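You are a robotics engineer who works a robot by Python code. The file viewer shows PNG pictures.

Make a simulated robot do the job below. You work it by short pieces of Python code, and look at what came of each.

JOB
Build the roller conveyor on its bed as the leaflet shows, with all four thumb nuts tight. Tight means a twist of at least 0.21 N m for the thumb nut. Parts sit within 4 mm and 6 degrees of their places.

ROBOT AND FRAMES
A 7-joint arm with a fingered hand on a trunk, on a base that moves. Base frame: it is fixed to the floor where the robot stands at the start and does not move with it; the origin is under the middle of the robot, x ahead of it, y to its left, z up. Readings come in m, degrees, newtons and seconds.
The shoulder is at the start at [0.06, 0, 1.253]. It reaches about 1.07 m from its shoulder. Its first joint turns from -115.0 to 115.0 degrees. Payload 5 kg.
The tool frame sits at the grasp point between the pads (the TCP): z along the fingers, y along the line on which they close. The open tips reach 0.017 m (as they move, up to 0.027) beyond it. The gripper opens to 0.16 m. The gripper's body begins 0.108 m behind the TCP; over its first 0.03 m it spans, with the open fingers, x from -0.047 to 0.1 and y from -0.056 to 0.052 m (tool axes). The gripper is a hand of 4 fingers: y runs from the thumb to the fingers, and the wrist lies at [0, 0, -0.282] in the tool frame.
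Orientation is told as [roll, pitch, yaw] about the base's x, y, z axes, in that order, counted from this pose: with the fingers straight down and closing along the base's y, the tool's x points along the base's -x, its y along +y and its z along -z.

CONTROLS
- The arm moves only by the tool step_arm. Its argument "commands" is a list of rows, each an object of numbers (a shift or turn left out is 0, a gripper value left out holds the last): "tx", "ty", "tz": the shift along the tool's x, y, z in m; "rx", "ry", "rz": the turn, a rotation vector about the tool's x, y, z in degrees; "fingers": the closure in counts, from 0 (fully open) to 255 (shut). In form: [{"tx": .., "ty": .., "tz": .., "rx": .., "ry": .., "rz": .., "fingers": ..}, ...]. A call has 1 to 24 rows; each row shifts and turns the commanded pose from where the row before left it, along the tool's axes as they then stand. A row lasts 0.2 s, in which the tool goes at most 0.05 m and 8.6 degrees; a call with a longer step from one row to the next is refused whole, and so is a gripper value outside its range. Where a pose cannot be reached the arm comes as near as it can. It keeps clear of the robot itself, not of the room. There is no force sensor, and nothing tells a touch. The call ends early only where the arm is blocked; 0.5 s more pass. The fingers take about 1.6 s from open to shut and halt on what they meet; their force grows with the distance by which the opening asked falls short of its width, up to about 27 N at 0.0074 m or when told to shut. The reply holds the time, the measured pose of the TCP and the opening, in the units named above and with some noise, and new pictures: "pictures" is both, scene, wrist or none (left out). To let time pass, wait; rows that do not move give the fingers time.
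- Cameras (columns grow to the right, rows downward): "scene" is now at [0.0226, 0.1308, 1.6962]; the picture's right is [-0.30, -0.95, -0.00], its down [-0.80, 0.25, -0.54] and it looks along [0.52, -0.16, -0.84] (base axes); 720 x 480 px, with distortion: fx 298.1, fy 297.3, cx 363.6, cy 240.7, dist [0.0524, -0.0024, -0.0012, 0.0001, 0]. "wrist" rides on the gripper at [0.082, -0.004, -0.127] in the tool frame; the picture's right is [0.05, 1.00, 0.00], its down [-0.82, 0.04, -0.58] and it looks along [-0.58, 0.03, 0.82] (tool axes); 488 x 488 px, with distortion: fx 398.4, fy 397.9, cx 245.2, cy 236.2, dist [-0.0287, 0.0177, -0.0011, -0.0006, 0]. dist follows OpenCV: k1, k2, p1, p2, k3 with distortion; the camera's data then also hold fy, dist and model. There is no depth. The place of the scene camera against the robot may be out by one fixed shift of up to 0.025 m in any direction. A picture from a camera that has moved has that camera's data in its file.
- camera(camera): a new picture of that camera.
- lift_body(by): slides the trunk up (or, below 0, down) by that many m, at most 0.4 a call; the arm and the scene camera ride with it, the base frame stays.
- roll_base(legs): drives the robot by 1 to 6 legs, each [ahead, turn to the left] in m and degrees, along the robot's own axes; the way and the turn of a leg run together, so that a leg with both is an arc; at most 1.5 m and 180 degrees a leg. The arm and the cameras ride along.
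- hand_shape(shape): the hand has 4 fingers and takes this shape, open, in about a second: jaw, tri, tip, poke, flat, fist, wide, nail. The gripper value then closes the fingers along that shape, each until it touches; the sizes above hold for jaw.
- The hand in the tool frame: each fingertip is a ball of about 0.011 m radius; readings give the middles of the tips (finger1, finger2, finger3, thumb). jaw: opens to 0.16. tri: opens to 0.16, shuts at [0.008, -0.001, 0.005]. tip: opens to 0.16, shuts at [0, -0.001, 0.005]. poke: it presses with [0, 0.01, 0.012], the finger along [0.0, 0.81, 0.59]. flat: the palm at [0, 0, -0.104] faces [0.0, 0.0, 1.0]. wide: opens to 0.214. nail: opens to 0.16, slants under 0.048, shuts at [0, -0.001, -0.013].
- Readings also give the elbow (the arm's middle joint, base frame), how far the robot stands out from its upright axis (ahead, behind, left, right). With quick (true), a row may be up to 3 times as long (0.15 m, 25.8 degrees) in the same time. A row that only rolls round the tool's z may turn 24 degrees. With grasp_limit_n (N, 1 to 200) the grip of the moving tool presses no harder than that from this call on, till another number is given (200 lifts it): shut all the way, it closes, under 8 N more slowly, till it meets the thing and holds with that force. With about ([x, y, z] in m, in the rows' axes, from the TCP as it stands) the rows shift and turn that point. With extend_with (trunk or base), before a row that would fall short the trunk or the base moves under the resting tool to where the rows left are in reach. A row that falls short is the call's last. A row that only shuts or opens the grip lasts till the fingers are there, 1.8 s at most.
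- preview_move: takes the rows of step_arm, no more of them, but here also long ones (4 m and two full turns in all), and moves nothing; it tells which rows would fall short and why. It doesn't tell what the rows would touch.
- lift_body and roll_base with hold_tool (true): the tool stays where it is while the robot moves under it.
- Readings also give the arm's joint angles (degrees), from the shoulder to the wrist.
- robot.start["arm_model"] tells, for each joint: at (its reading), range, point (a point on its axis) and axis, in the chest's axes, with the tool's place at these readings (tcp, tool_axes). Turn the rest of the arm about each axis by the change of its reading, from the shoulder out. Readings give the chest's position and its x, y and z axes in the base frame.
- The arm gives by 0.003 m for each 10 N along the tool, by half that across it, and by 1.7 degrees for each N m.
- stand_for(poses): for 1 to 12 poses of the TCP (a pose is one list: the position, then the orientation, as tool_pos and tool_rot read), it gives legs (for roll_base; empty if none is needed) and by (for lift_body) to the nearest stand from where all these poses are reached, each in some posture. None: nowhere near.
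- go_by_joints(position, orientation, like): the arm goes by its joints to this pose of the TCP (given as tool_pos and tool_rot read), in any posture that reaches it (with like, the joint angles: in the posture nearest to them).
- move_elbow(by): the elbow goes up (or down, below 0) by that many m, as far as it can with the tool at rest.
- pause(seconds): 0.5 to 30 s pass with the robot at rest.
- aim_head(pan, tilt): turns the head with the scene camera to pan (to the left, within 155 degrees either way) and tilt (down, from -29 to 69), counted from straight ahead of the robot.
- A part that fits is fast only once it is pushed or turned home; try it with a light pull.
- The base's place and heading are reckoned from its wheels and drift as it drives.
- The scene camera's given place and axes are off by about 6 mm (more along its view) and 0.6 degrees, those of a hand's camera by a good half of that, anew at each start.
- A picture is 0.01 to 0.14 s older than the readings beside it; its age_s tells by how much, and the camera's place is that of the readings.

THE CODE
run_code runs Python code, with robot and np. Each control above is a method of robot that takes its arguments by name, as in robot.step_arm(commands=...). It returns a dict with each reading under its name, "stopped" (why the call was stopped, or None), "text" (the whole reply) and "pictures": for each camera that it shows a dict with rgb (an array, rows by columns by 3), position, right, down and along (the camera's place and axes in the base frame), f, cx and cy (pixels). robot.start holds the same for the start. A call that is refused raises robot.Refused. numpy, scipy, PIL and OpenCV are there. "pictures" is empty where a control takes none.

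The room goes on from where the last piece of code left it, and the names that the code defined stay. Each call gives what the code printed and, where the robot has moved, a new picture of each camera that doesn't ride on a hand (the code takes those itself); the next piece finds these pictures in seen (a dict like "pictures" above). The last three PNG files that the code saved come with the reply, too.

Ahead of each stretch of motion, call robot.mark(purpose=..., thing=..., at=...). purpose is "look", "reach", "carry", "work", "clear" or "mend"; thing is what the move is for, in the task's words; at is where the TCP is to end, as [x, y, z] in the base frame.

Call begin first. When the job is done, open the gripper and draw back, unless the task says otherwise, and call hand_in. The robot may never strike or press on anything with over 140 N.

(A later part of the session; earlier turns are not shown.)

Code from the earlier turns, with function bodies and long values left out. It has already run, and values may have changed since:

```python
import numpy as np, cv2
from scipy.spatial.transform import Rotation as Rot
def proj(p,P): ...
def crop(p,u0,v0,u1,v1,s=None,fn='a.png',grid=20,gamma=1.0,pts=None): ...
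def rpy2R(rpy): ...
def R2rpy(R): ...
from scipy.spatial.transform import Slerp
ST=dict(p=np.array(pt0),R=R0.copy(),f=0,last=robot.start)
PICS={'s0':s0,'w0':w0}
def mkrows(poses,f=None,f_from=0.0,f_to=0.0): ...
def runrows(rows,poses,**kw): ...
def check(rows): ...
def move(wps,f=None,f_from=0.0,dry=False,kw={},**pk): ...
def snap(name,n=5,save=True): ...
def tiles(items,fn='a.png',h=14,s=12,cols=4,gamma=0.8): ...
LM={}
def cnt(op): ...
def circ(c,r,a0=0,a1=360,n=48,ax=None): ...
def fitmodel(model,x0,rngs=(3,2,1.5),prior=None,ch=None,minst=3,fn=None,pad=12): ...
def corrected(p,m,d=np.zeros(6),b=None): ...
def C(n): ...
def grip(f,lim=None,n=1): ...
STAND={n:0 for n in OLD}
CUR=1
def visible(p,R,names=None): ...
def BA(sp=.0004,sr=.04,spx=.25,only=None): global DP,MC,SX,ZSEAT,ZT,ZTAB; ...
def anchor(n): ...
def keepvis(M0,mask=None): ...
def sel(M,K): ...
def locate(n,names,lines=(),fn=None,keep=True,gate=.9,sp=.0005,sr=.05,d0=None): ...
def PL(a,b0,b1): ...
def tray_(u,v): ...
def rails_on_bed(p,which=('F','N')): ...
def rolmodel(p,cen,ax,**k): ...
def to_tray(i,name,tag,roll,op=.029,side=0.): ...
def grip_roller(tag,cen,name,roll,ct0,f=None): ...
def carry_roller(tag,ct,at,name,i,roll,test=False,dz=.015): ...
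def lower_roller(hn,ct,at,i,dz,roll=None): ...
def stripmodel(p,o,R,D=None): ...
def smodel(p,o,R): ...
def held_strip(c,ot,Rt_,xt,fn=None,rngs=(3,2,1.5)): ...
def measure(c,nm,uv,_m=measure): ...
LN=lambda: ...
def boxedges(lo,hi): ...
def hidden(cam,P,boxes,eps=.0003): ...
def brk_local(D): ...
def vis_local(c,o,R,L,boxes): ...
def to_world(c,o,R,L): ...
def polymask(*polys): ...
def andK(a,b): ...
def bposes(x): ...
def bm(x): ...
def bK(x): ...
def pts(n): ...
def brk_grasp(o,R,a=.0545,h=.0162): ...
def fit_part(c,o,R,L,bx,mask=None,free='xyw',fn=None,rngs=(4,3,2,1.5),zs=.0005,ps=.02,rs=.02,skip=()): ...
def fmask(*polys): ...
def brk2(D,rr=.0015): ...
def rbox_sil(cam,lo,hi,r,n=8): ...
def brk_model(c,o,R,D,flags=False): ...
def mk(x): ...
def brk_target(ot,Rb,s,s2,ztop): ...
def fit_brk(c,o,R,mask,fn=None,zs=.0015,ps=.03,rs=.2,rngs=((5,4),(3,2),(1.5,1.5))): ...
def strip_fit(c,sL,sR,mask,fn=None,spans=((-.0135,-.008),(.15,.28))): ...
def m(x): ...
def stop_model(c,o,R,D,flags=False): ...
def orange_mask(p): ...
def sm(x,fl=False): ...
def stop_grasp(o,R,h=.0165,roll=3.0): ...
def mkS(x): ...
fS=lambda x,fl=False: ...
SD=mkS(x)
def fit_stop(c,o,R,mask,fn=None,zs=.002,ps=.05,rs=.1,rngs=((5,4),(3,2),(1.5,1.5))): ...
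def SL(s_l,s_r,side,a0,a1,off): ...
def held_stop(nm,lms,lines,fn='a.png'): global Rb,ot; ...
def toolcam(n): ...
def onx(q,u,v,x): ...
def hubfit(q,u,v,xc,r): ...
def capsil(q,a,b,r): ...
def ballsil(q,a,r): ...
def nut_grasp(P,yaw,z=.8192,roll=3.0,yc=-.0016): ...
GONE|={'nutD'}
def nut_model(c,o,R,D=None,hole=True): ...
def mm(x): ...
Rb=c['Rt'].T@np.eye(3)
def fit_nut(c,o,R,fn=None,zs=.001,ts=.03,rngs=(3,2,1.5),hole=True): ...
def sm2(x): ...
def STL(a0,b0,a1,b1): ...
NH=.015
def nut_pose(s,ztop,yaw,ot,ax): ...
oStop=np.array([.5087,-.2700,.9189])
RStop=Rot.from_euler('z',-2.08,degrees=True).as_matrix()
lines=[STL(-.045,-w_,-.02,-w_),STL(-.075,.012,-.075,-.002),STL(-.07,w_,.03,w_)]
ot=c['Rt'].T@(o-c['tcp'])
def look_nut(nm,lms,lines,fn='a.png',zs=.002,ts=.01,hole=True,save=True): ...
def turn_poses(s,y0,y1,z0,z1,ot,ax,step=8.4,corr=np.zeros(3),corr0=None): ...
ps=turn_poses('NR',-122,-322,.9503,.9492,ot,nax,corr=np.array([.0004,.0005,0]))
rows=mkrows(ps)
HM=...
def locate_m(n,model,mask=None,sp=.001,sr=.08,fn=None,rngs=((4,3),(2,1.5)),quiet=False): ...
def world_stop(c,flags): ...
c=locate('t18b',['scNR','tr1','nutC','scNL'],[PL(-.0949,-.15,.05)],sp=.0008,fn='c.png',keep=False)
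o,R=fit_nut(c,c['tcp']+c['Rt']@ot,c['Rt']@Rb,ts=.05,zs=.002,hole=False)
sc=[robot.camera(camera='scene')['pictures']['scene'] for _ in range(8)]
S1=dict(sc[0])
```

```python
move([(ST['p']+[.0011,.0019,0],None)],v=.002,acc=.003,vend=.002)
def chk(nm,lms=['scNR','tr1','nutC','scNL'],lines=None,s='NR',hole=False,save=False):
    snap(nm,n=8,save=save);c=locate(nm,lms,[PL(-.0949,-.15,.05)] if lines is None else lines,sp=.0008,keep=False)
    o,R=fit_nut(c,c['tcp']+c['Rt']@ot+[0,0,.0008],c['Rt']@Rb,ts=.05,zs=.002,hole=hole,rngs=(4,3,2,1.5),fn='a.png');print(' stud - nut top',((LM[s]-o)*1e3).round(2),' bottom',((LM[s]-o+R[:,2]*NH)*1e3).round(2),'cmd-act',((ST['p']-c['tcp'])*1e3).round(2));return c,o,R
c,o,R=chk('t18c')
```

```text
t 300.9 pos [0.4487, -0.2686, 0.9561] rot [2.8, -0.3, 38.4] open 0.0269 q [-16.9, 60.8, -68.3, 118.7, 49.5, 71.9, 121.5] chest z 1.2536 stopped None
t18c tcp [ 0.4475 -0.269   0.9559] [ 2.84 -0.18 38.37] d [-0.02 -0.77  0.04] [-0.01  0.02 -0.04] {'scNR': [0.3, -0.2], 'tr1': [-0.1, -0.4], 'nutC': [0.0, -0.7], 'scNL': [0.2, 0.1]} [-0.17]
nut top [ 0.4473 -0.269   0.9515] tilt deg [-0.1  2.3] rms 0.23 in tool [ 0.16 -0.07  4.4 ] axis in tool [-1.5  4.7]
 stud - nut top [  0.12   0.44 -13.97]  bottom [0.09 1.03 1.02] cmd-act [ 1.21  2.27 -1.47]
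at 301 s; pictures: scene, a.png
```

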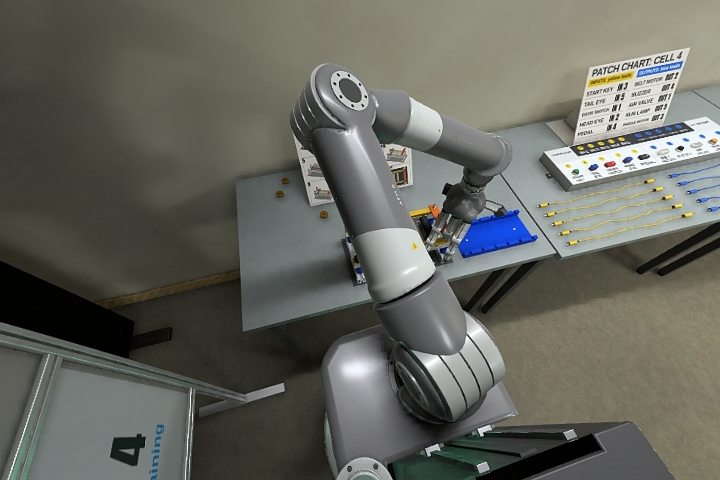

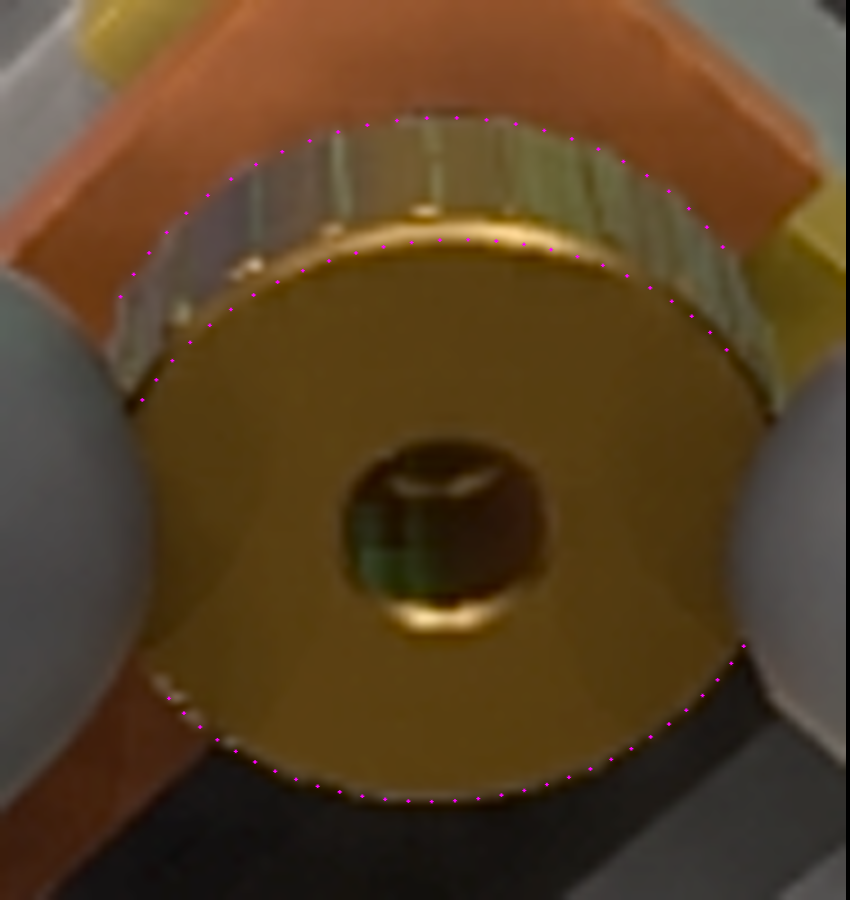

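```python
move([(ST['p']+[0,0,.0035],None)],v=.002,acc=.003,vend=.002)
c,o,R=chk('t18d');print(ST['last']['fingertips'])
```

```text
t 301.8 pos [0.4474, -0.2681, 0.9594] rot [2.9, -0.2, 37.9] open 0.0269 q [-17.2, 60.5, -68.8, 118.8, 49.1, 72.3, 122.0] chest z 1.2536 stopped None
t18d tcp [ 0.4475 -0.2685  0.9596] [ 2.88 -0.14 37.88] d [-0.31 -1.   -0.46] [-0.02  0.02 -0.03] {'scNR': [0.2, -0.0], 'tr1': [-0.1, -0.3], 'nutC': [-0.2, -0.5], 'scNL': [0.2, -0.1]} [-0.1]
nut top [ 0.4473 -0.2685  0.9551] tilt deg [-1.3  1.3] rms 0.22 in tool [ 0.13 -0.14  4.49] axis in tool [0.1 4.7]
 stud - nut top [  0.08  -0.04 -17.53]  bottom [-0.26  0.29 -2.54] cmd-act [ 1.24  1.77 -1.63]
[[0.0303, 0.096, 0.0051], [-0.0008, 0.0218, 0.0054], [-0.0304, 0.1061, -0.0004], [0.0001, -0.0246, 0.004]]
at 302 s; pictures: scene, a.png
```

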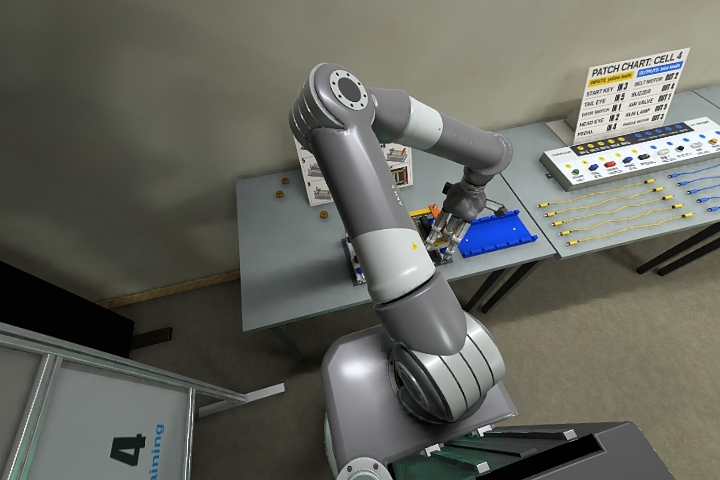

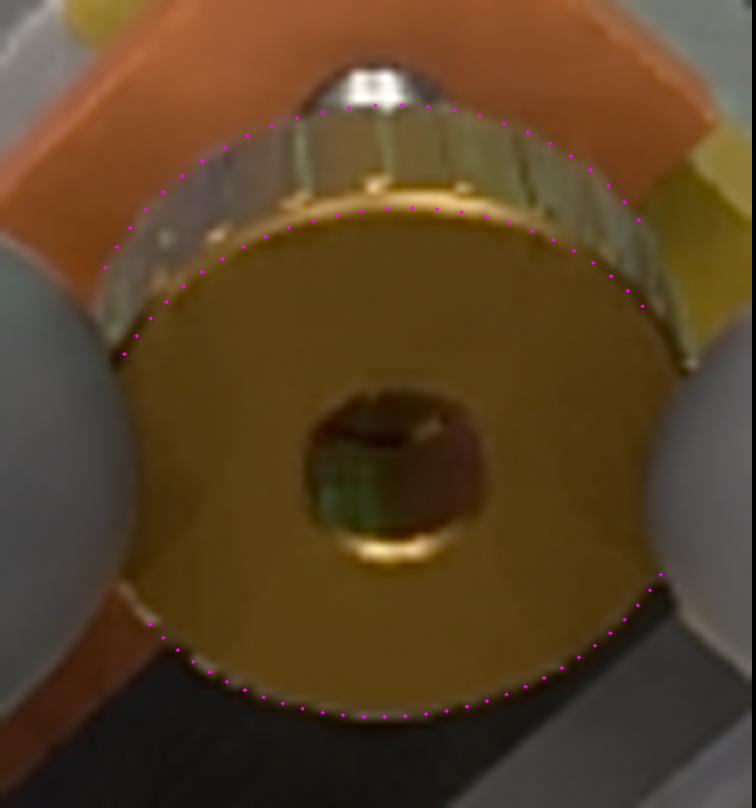

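```python
move([(ST['p']+[-.0001,.0001,-.0075],None)],v=.002,acc=.002,vend=.001)
c,o,R=chk('t18e');print(ST['last']['fingertips'])
```

```text
t 303.2 pos [0.4479, -0.2678, 0.9522] rot [2.9, -0.1, 37.9] open 0.0264 q [-16.8, 61.2, -68.0, 118.7, 50.1, 71.8, 121.8] chest z 1.2536 stopped None
t18e tcp [ 0.4475 -0.2686  0.952 ] [ 2.87 -0.13 37.89] d [-0.02 -0.81 -0.05] [-0.02  0.02  0.01] {'scNR': [0.1, 0.0], 'tr1': [-0.1, -0.2], 'nutC': [0.1, -0.7], 'scNL': [0.3, -0.1]} [-0.08]
nut top [ 0.4472 -0.2686  0.9476] tilt deg [-0.2  2.6] rms 0.2 in tool [ 0.32 -0.04  4.39] axis in tool [-1.6  5.1]
 stud - nut top [  0.25   0.08 -10.05]  bottom [0.19 0.77 4.94] cmd-act [ 1.1   1.94 -1.54]
[[0.0303, 0.096, 0.0051], [-0.0003, 0.0221, 0.0061], [-0.0304, 0.1061, -0.0004], [0.0001, -0.0246, 0.004]]
at 303 s; pictures: scene, a.png
```

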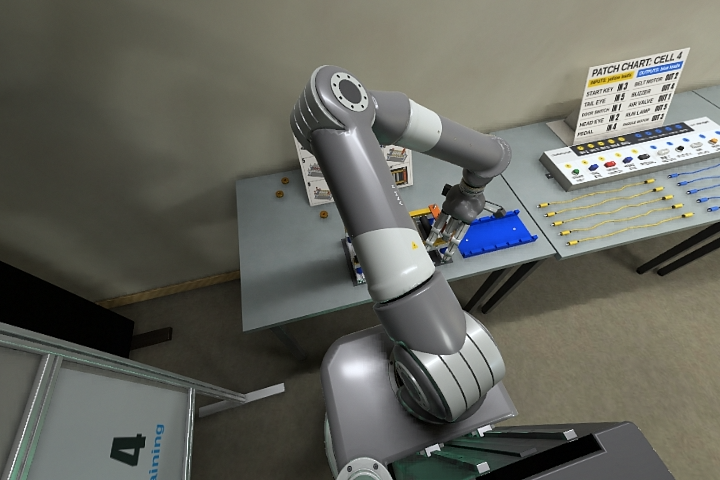

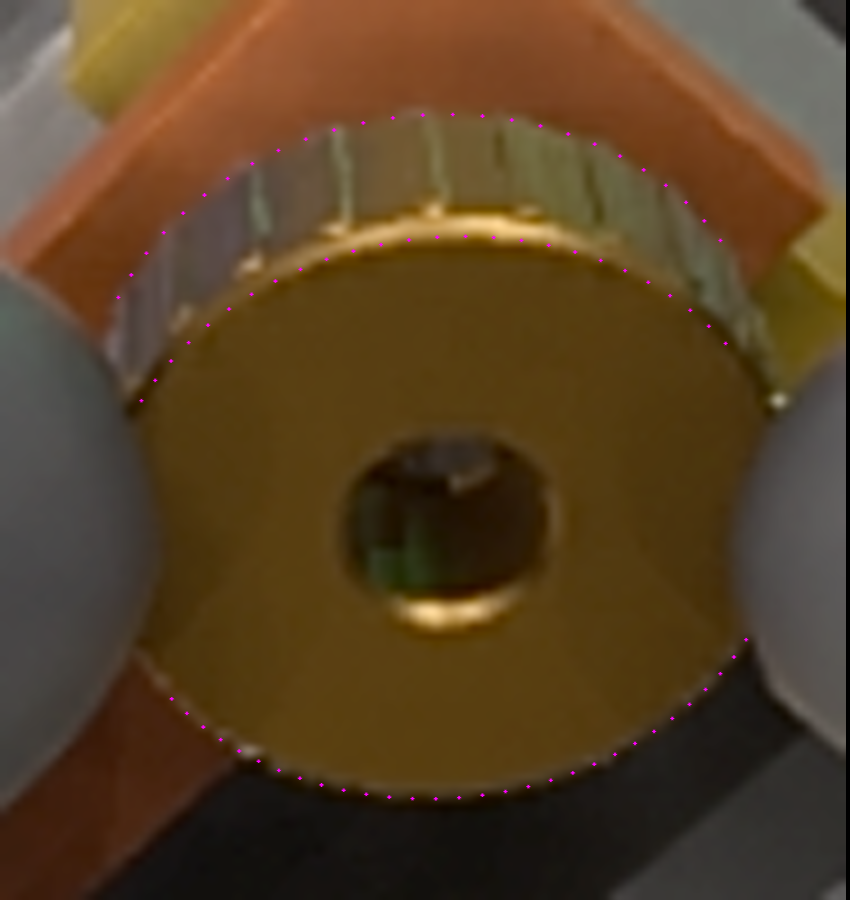

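```python
move([(ST['p']+[0,0,-.005],None)],v=.002,acc=.002,vend=.001)
c,o,R=chk('t18f');print(ST['last']['fingertips'])
```

```text
t 304.2 pos [0.4485, -0.2685, 0.9476] rot [2.9, -0.1, 37.9] open 0.0264 q [-16.5, 61.7, -67.5, 118.7, 50.9, 71.5, 121.6] chest z 1.2536 stopped None
t18f tcp [ 0.4477 -0.2686  0.9468] [ 2.93 -0.15 37.87] d [ 0.64 -0.74 -0.28] [-0.03  0.01 -0.02] {'scNR': [0.2, -0.0], 'tr1': [-0.1, -0.2], 'nutC': [-0.0, -0.9], 'scNL': [0.1, -0.0]} [-0.08]
nut top [ 0.4473 -0.2686  0.9423] tilt deg [1.  3.3] rms 0.16 in tool [0.39 0.07 4.46] axis in tool [-3.   4.9]
 stud - nut top [ 0.17  0.01 -4.77]  bottom [ 0.44  0.87 10.2 ] cmd-act [ 0.89  1.92 -1.34]
[[0.0303, 0.096, 0.0051], [-0.0003, 0.0221, 0.0061], [-0.0304, 0.1061, -0.0004], [0.0001, -0.0246, 0.004]]
at 304 s; pictures: scene, a.png
```

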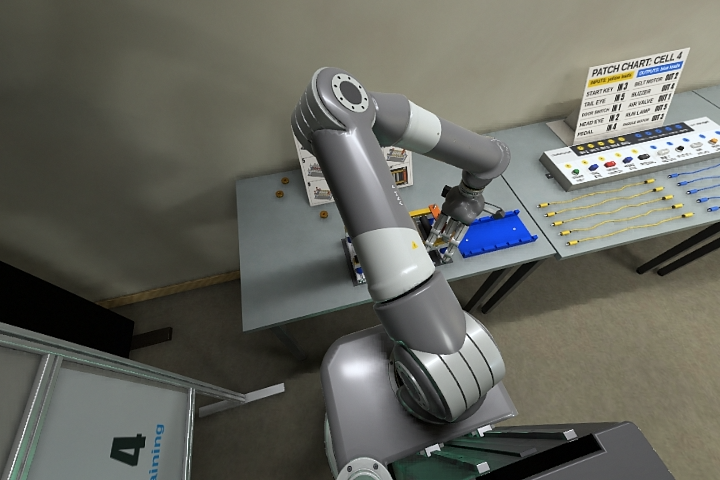

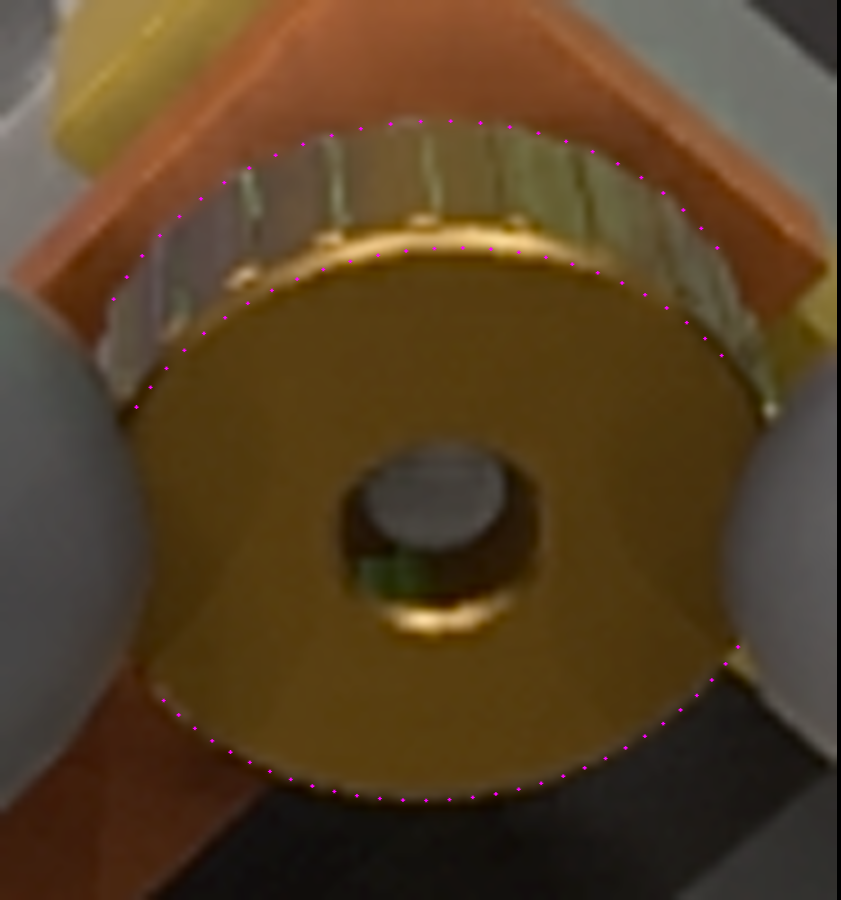

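```python
move([(ST['p']+[0,0,-.005],None)],v=.002,acc=.002,vend=.001)
c,o,R=chk('t18g',save=True);print(ST['last']['fingertips'])
```

```text
t 305.1 pos [0.4481, -0.2685, 0.9451] rot [2.9, -0.2, 37.9] open 0.0263 q [-16.4, 61.9, -67.2, 118.7, 51.4, 71.2, 121.5] chest z 1.2537 stopped None
t18g tcp [ 0.4474 -0.2684  0.9444] [ 2.84 -0.2  37.86] d [ 0.35 -0.61 -0.11] [-0.02  0.02  0.  ] {'scNR': [0.2, -0.0], 'tr1': [-0.1, -0.3], 'nutC': [0.2, -0.8], 'scNL': [0.3, -0.2]} [-0.12]
nut top [ 0.4468 -0.2688  0.941 ] tilt deg [0.7 0.9] rms 0.15 in tool [ 0.76 -0.1   3.38] axis in tool [-1.3  3.1]
 stud - nut top [ 0.63  0.27 -3.41]  bottom [ 0.81  0.5  11.58] cmd-act [ 1.2   1.77 -3.9 ]
[[0.0303, 0.096, 0.0051], [-0.0003, 0.0221, 0.0061], [-0.0304, 0.1061, -0.0004], [0.0001, -0.0246, 0.004]]
at 305 s; pictures: scene, t18g.png, a.png
```

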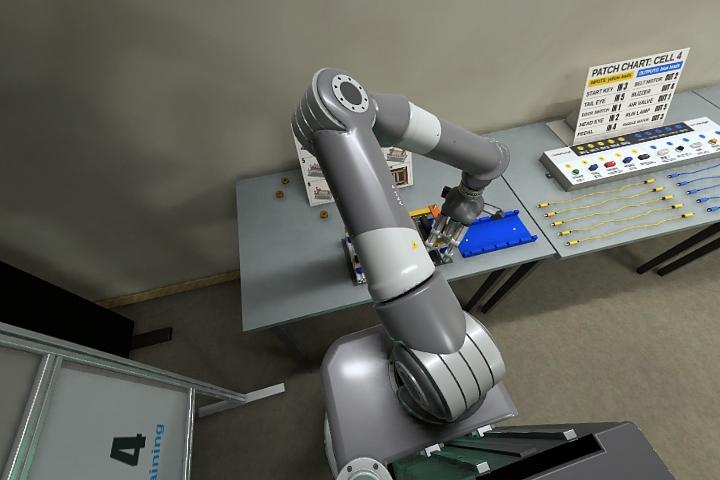

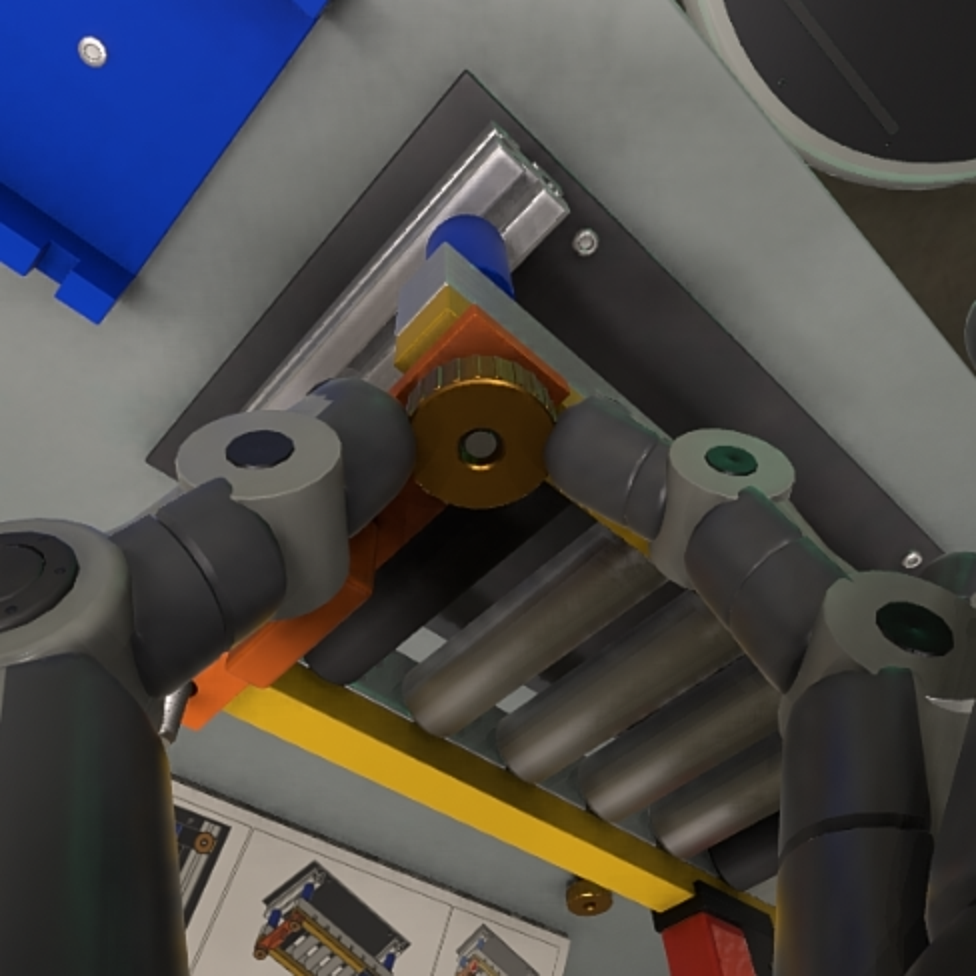

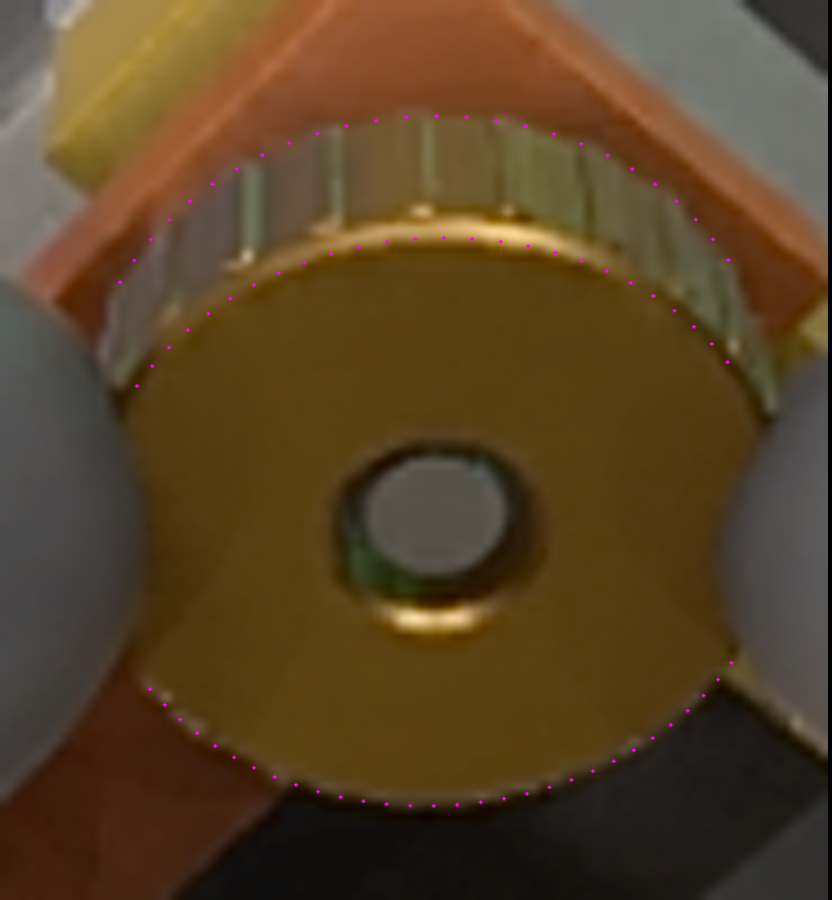

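```python
def nut_depth(c,s,z0,fn=None,tip=True):
    """height of the nut's top over the stud's tip, from the tip's face and the nut's rim, both on one upright axis"""
    def m(x):
        M=nut_model(c,np.array([x[0],x[1],x[2]]),np.eye(3),hole=False)
        return [M[0],M[2],(c,*circ([x[0],x[1],x[3]],.00305,n=36))]
    x0=np.r_[LM[s][:2],z0,ZT]
    x,rms=fitmodel(m,x0,rngs=(4,3,2,1.5),prior=lambda x:[(x[3]-ZT)/.0001],fn=fn,minst=2)
    print('nut top over tip mm',round((x[2]-x[3])*1e3,2),'axis off mm',((x[:2]-LM[s][:2])*1e3).round(2),'rms',round(rms,2));return x
x=nut_depth(c,'NR',.9405)
def spin(deg,dz=0,step=8.4,piv=None,shift=np.zeros(3)):
    piv=ST['p']+ST['R']@ot if piv is None else piv;n=int(np.ceil(abs(deg)/step));out=[]
    for k in range(1,n+1):
        Q=Rot.from_euler('z',deg*k/n,degrees=True).as_matrix();out.append((piv+Q@(ST['p']-piv)+(np.array([0,0,dz])+shift)*k/n,Q@ST['R']))
    return out
print(ST['last']["joints allow a turn about the tool's z of"])
ps=spin(-48,0);rows=mkrows(ps);t=check(rows);print(t);assert t.startswith('every')
runrows(rows,ps)
snap('t18h',n=8);c=C('t18h');print(c['tcp'],ST['p']);x=nut_depth(c,'NR',.9403,fn='a.png')
```

```text
nut top over tip mm 1.65 axis off mm [0.1  0.45] rms 0.21
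[80.0, -360.0]
every row is in reach
fingertips at the last pose, as now bent (base frame): [[0.435, -0.168, 0.941], [0.452, -0.245, 0.937], [0.496, -0.168, 0.947], [0.443, -0.292, 0.936]]
t 306.7 pos [0.4483, -0.2684, 0.9447] rot [2.6, -0.3, -10.2] open 0.0265 q [-19.4, 69.7, -73.6, 120.2, 56.8, 81.4, 160.8] chest z 1.2536 stopped None
[ 0.4476 -0.2677  0.9438] [ 0.4483 -0.2663  0.9405]
nut top over tip mm 1.07 axis off mm [0.56 0.62] rms 0.15
at 307 s; pictures: scene, t18h.png, a.png
```

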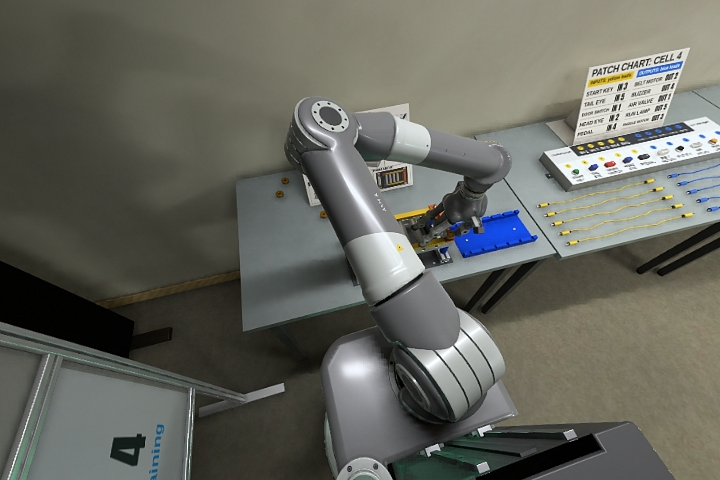

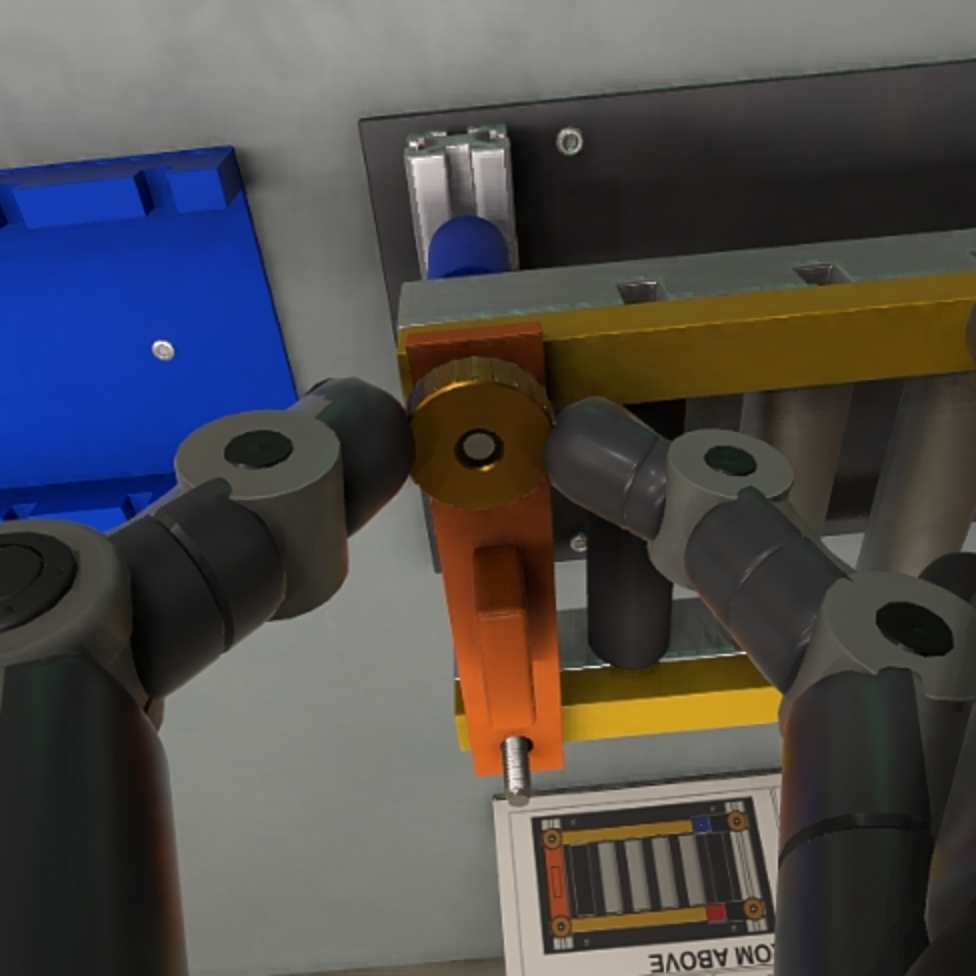

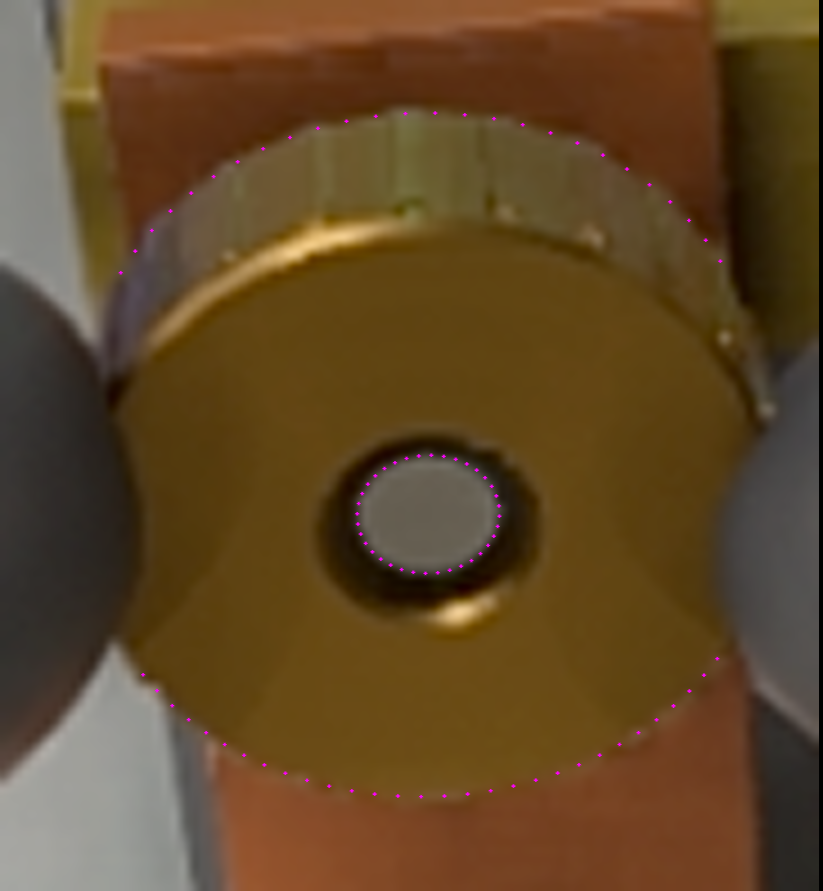

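```python
anchor('t18h')
def up_pose(s,z,yaw,off=(0,0)):
    R=rpy2R([0,0,yaw]);p=np.r_[LM[s][:2],z]+np.r_[off,0];return p,R
def yaw_of(R,near):
    y=R2rpy(R)[2];return y+360*np.round((near-y)/360)
y0=yaw_of(ST['R'],-370);zb=.9412
ps=[]
pA,RA=up_pose('NR',ST['p'][2]+.017,y0+16)
sl=Slerp([0,1],Rot.from_matrix([ST['R'],RA]))
ps+=[(ST['p']+(pA-ST['p'])*t,sl(t).as_matrix()) for t in(.5,1)]
n=11;ys=y0+16+(-123-y0-16)*np.cumsum([.8]+[1]*(n-3)+[.8,.5])/sum([.8]+[1]*(n-3)+[.8,.5])
for y in ys:
    t=np.clip((y+228)/105,0,1);t=t*t*(3-2*t);ps.append(up_pose('NR',pA[2]+(zb-pA[2])*t,y))
rows=mkrows(ps)
for r_ in rows[2:]:
    for k in('tx','ty','rx','ry'):
        if abs(r_[k])<1e-7:r_.pop(k)
print([{k:round(v,4) for k,v in r_.items()} for r_ in rows]);t=check(rows);print(t);assert t.startswith('every')
grip(cnt(.040))
try: runrows(rows,ps)
except robot.Refused as e: print('refused',e)
```

```text
[{'tx': -0.0, 'ty': -0.0001, 'tz': -0.0085, 'rx': 1.2641, 'ry': 0.3315, 'rz': -7.9952}, {'tx': 0.0, 'ty': -0.0003, 'tz': -0.0085, 'rx': 1.2641, 'ry': 0.3315, 'rz': -7.9952}, {'tz': 0.0, 'rz': -18.3111}, {'tz': 0.0, 'rz': -22.8889}, {'tz': 0.0, 'rz': -22.8889}, {'tz': 0.0, 'rz': -22.8889}, {'tz': 0.0, 'rz': -22.8889}, {'tz': 0.0002, 'rz': -22.8889}, {'tz': 0.0035, 'rz': -22.8889}, {'tz': 0.006, 'rz': -22.8889}, {'tz': 0.006, 'rz': -22.8889}, {'tz': 0.0032, 'rz': -18.3111}, {'tz': 0.0006, 'rz': -11.4445}]
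every row is in reach
fingertips at the last pose, as now bent (base frame): [[0.544, -0.295, 0.934], [0.466, -0.28, 0.933], [0.52, -0.351, 0.938], [0.426, -0.255, 0.935]]
t 308.2 pos [0.4463, -0.2669, 0.9423] rot [2.6, -0.1, -10.1] open 0.0401 q [-19.3, 69.9, -73.3, 120.2, 57.0, 81.3, 160.7] chest z 1.2536 stopped None
[[0.0295, 0.1223, -0.0142], [0.0001, 0.0306, 0.0072], [-0.0298, 0.1229, -0.013], [-0.0008, -0.033, 0.0044]]
refused row 9 steps farther than a row can; nothing moved
at 308 s; pictures: scene
```

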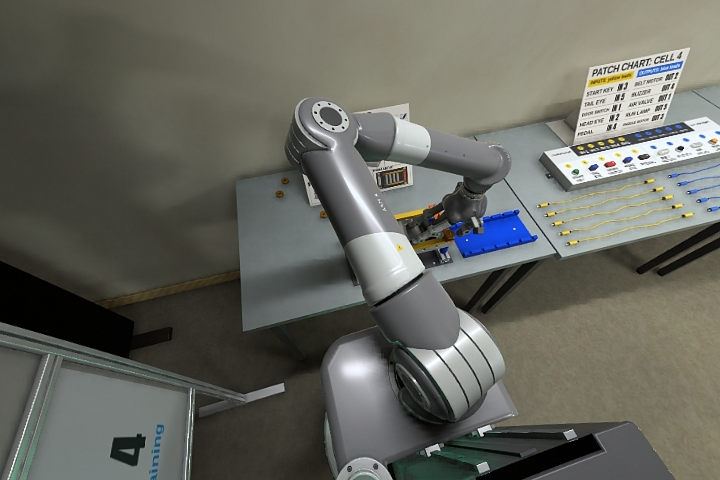

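```python
snap('t18i',n=8,save=False);c=locate('t18i',['scNR','tr1','FR'],[PL(-.0949,-.15,.05)],sp=.0008,keep=False);x=nut_depth(c,'NR',.9387)
anchor('t18i')
def clean(rows):
    for r_ in rows:
        for k in('tx','ty','tz','rx','ry'):
            if k in r_ and abs(r_[k])<1e-7:r_.pop(k)
    return rows
def ease(n):
    w=np.ones(n)
    if n>=4:w[0]=.7;w[-1]=.7
    return np.cumsum(w)/w.sum()
y0=yaw_of(ST['R'],-370);pA,RA=up_pose('NR',ST['p'][2]+.017,y0+16);sl=Slerp([0,1],Rot.from_matrix([ST['R'],RA]))
ps=[(ST['p']+(pA-ST['p'])*t,sl(t).as_matrix()) for t in(.5,1)]
ps+=[up_pose('NR',pA[2],y0+16+(-143-y0-16)*t) for t in ease(10)]
ps+=[up_pose('NR',pA[2]+(zb-pA[2])*t,y) for t,y in((.4,-134.6),(.8,-127),(1,-123))]
rows=clean(mkrows(ps));t=check(rows);assert t.startswith('every')
runrows(rows,ps)
snap('t18j',n=8);c=locate('t18j',['tr1'],lines[:2],sp=.0008,keep=False);x=nut_depth(c,'NR',.9387,fn='a.png');print(((np.r_[x[:3]]-c['tcp'])@c['Rt']*1e3).round(2),(ST['p']-c['tcp'])*1e3)
```

```text
t18i tcp [ 0.4478 -0.2679  0.9412] [  2.7   -0.18 -10.09] d [ 0.89 -1.15 -0.5 ] [-0.   -0.   -0.03] {'scNR': [0.1, -0.3], 'tr1': [-0.4, -0.0], 'FR': [-0.1, -0.1]} [-0.12]
nut top over tip mm 1.16 axis off mm [0.26 0.19] rms 0.14
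t 311.6 pos [0.4471, -0.2682, 0.944] rot [0.2, 0.0, -122.7] open 0.0401 q [15.5, 34.9, -23.7, 121.3, 19.8, 33.5, -36.6] chest z 1.2531 stopped None
t18j tcp [ 0.4468 -0.2673  0.9417] [   0.21    0.01 -122.72] d [-0.36 -0.1  -0.46] [-0.01  0.02 -0.01] {'tr1': [-1.9, 2.0]} [0.03, -0.28]
nut top over tip mm 1.39 axis off mm [0.   0.17] rms 0.17
[-0.58  1.15  2.64] [ 0.6552 -1.29   -0.4701]
at 312 s; pictures: scene, t18j.png, a.png
```

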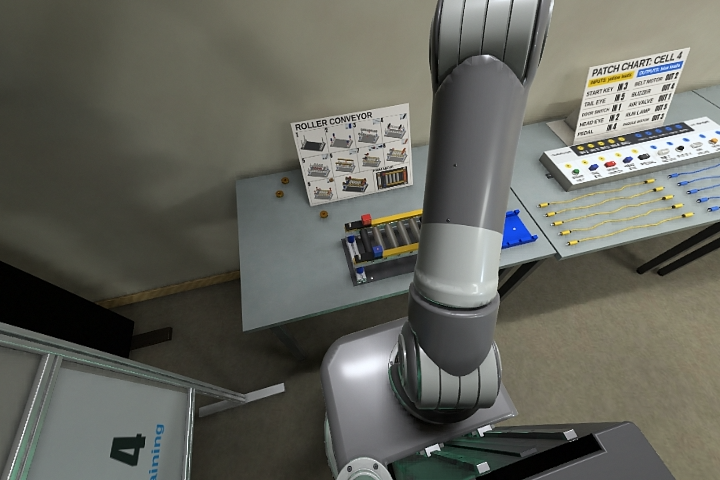

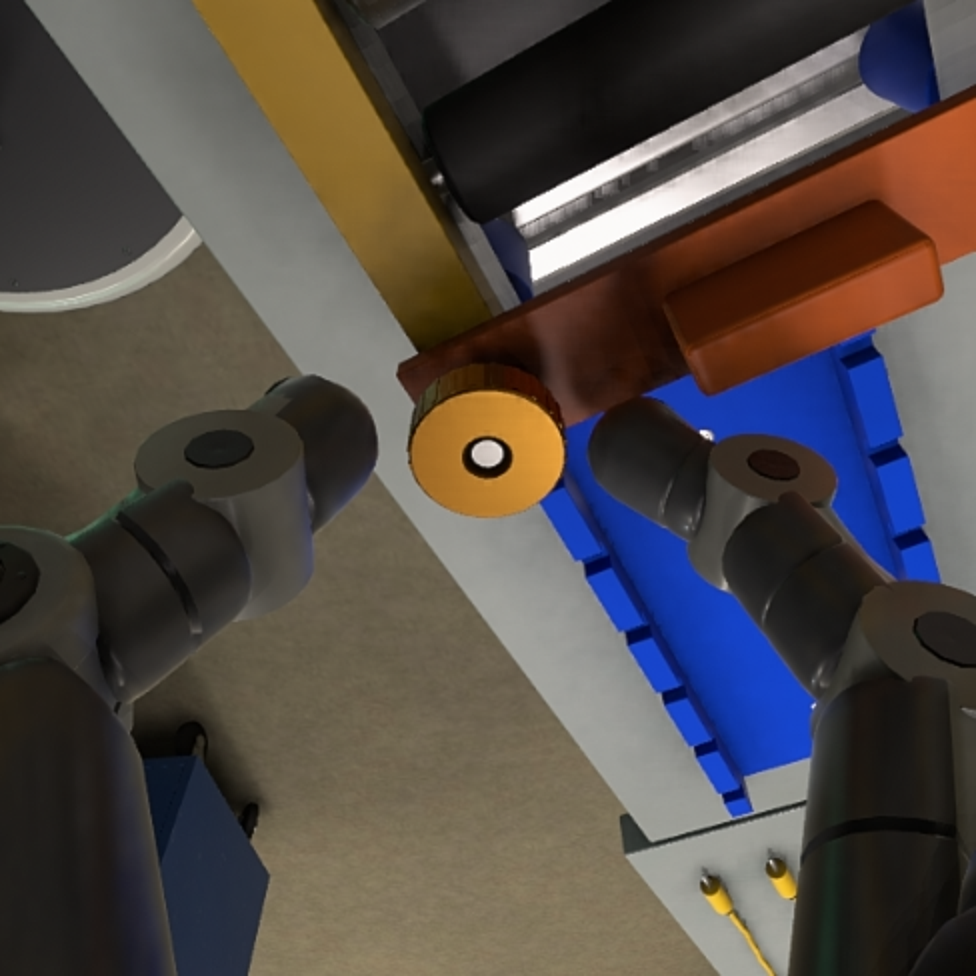

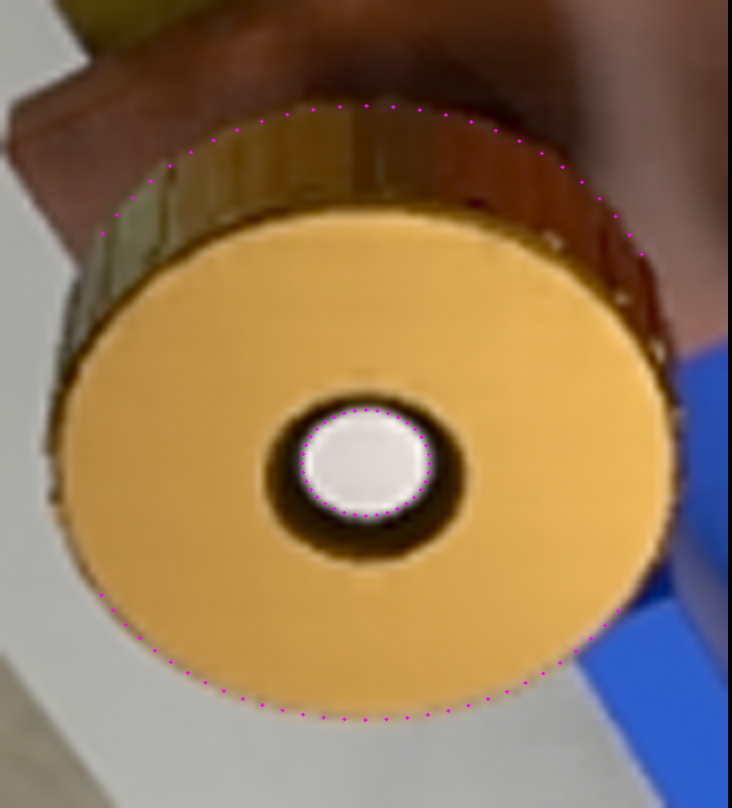

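```python
def stroke(s,ya,yb,z0,z1,zr=None,off=(0,0),lim=9,op=.039,back=True,n=7,nb=6,yr=None):
    """pinch at yaw ya, turn to yb, open and turn back"""
    p0,R0_=ST['p'].copy(),ST['R'].copy();zr=z1 if zr is None else zr;yr=ya if yr is None else yr
    ps=[(p0,R0_)];fs=[255.]
    for t in ease(n):ps.append(up_pose(s,z0+(z1-z0)*t,ya+(yb-ya)*t,off));fs.append(None)
    if back:
        ps.append(ps[-1]);fs.append(None);ps.append(ps[-1]);fs.append(cnt(op))
        for t in ease(nb):ps.append(up_pose(s,z1+(zr-z1)*t,yb+(yr-yb)*t,off));fs.append(None)
    rows=clean(mkrows(ps))
    for r_,f in zip(rows,fs):
        if abs(r_.get('rz',0))<1e-6:r_.pop('rz',None)
        if f is not None:r_['fingers']=f
        if not r_:r_['tx']=0.
    t=check(rows);assert t.startswith('every'),t
    ST['f']=cnt(op) if back else 255
    return runrows(rows,ps,grasp_limit_n=lim)
r=stroke('NR',-123,-243,zb,zb-.0006,back=False)
snap('t18k',n=6);c=C('t18k');x=nut_depth(c,'NR',.938,fn='a.png');print(((np.r_[x[:3]]-c['tcp'])@c['Rt']*1e3).round(2),(ST['p']-c['tcp'])*1e3,r['fingertips'])
```

```text
t 314.5 pos [0.4473, -0.2685, 0.9435] rot [-0.1, -0.2, 117.1] open 0.0253 q [-7.9, 47.5, -52.6, 121.1, 46.5, 50.1, 54.8] chest z 1.2535 stopped None
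nut top over tip mm 0.96 axis off mm [-1.43  1.25] rms 0.18
[-0.63 -0.    3.05] [ 1.1479 -0.6785 -1.2442] [[0.0298, 0.0939, 0.0038], [0.0, 0.0216, 0.0054], [-0.0296, 0.0966, 0.004], [0.0003, -0.0259, 0.0044]]
at 314 s; pictures: scene, t18k.png, a.png
```

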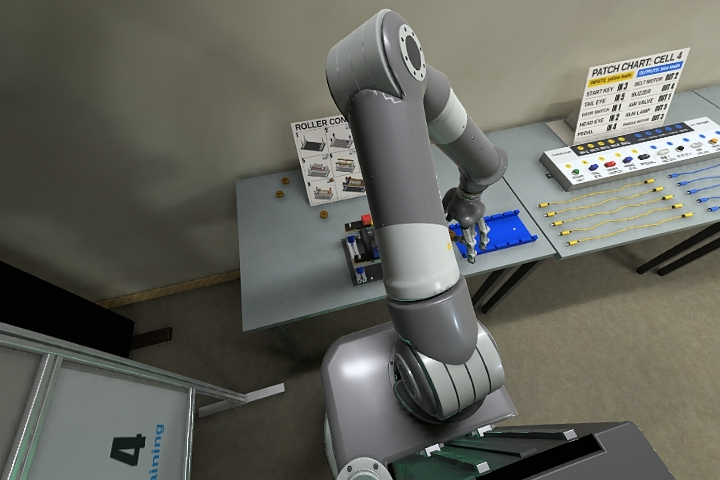

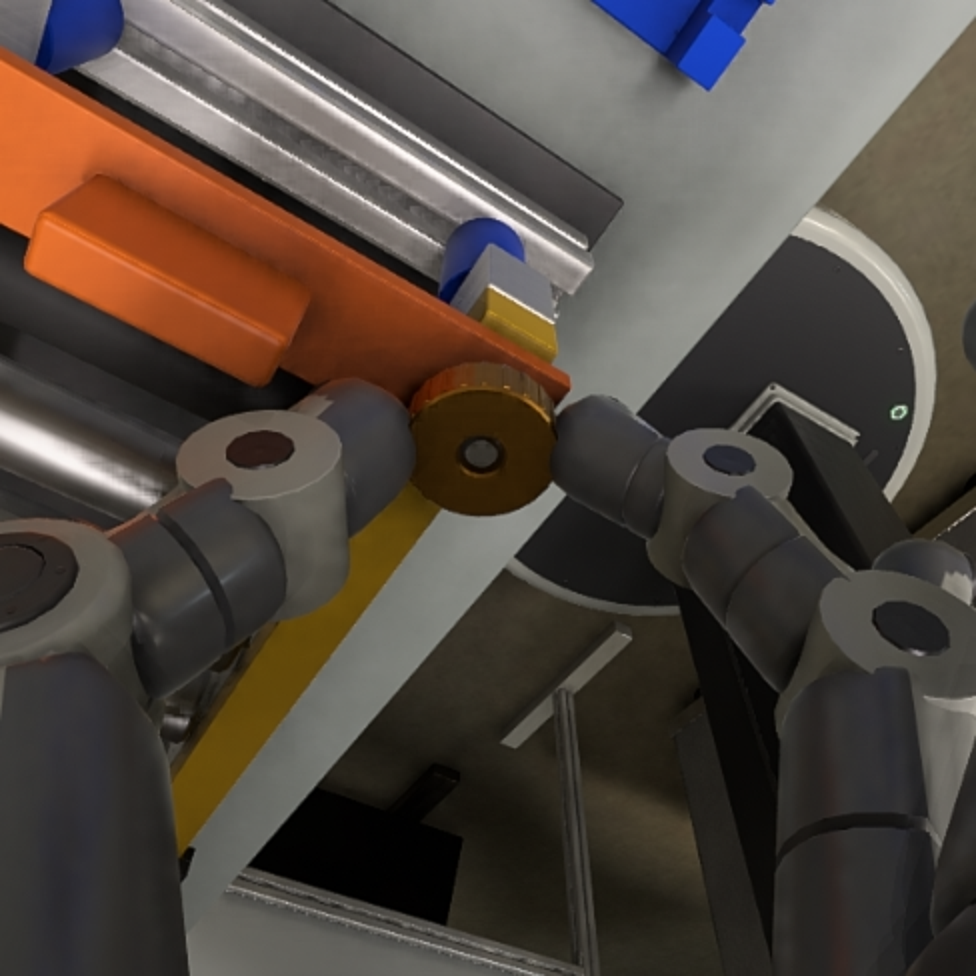

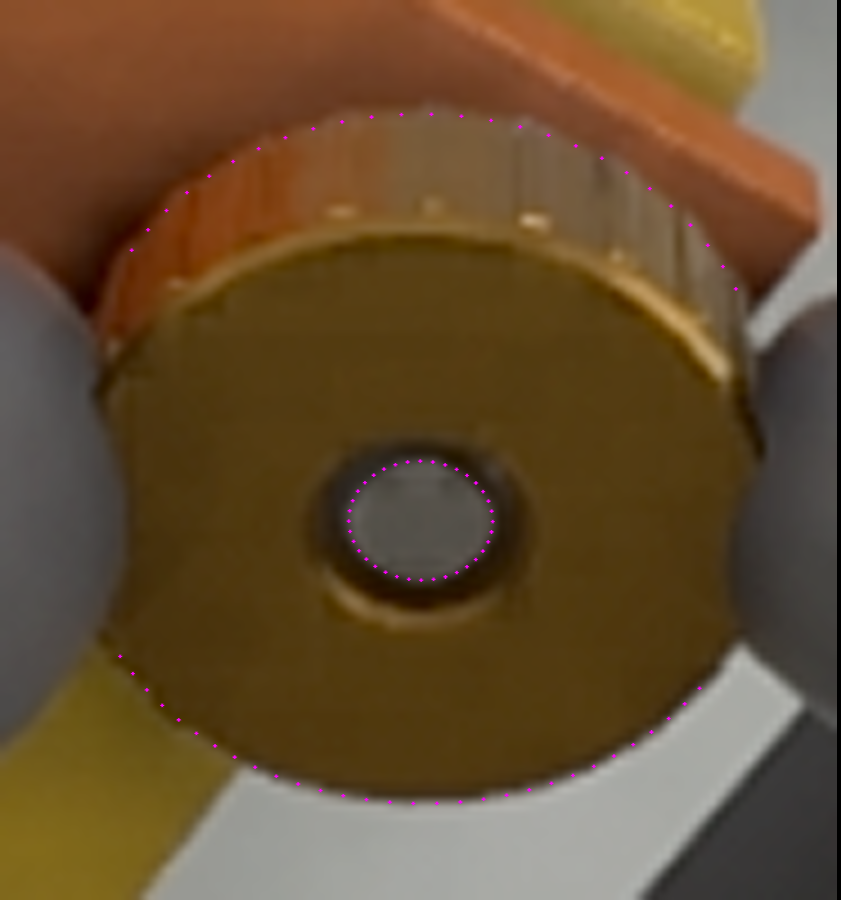

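```python
def goback(s,z1,ya,yb,op=.039,nb=6,off=(0,0)):
    ps=[(ST['p'].copy(),ST['R'].copy())];z0=ST['p'][2]
    ps+=[up_pose(s,z0+(z1-z0)*t,ya+(yb-ya)*t,off) for t in ease(nb)]
    rows=clean(mkrows(ps));rows[0]=dict(fingers=cnt(op));t=check(rows);assert t.startswith('every'),t
    return runrows(rows,ps)
def nut_depth2(c,s,z0,fn=None,quiet=False):
    """with the hole's rim too (needs a bright top face)"""
    def m(x):
        o=np.array(x[:3]);cam=c['position']-o;az=np.degrees(np.arctan2(cam[1],cam[0]))
        return [(c,*circ(o,x[4],n=48)),(c,*circ([x[0],x[1],x[3]],x[5],n=36))]
    x0=np.r_[LM[s][:2],z0,ZT,.00483,.0031]
    x,rms=fitmodel(m,x0,rngs=(2,1.5,1.2),prior=lambda x:[(x[3]-ZT)/.0001,(x[4]-.00483)/.0001,(x[5]-.0031)/.0001],fn=fn,minst=2)
    print('  by hole: over tip mm',round((x[2]-x[3])*1e3,2),'rms',round(rms,2));return x
def dep(nm,s,z0,fn=None):
    snap(nm,n=6,save=False);c=C(nm);x=nut_depth(c,s,z0,fn=fn)
    print('  nut in tool',((x[:3]-c['tcp'])@c['Rt']*1e3).round(2),'cmd-act',((ST['p']-c['tcp'])*1e3).round(2));return c,x
goback('NR',zb-.0004,-243,-123)
c,x=dep('d1','NR',.9385)
for k in range(2):
    r=stroke('NR',-123,-243,ST['p'][2],ST['p'][2]-.0004,zr=ST['p'][2]-.0002)
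    c,x=dep('d%d'%(k+2),'NR',x[2]-.0004,fn='a.png')
tiles([(PICS[k],243,222,k,[(0,0)]) for k in('t18j','d1','d2','d3')],fn='b.png',h=46,s=7,gamma=.6,cols=2)
```

```text
t 317.3 pos [0.4477, -0.2683, 0.9415] rot [0.0, 0.1, -122.7] open 0.0393 q [15.7, 35.1, -23.6, 120.9, 19.3, 34.1, -36.4] chest z 1.2536 stopped None
nut top over tip mm 0.94 axis off mm [-0.39 -0.21] rms 0.16
  nut in tool [-0.68  0.38  3.26] cmd-act [ 0.33 -0.56 -1.05]
t 322.8 pos [0.448, -0.267, 0.9407] rot [0.1, 0.0, -122.4] open 0.0367 q [15.6, 35.0, -23.5, 121.2, 19.7, 33.4, -36.6] chest z 1.2522 stopped None
nut top over tip mm 0.61 axis off mm [-0.35  0.38] rms 0.18
  nut in tool [-0.91  0.09  2.42] cmd-act [-0.06 -1.21 -0.11]
t 327.9 pos [0.4468, -0.2692, 0.9398] rot [0.0, -0.1, -122.5] open 0.0374 q [15.4, 35.1, -23.7, 121.2, 19.9, 33.6, -36.8] chest z 1.2523 stopped None
nut top over tip mm 0.13 axis off mm [-0.56  1.04] rms 0.16
  nut in tool [-0.43  0.59  1.94] cmd-act [ 0.82 -1.72  0.67]
at 328 s; pictures: scene, a.png, b.png
```

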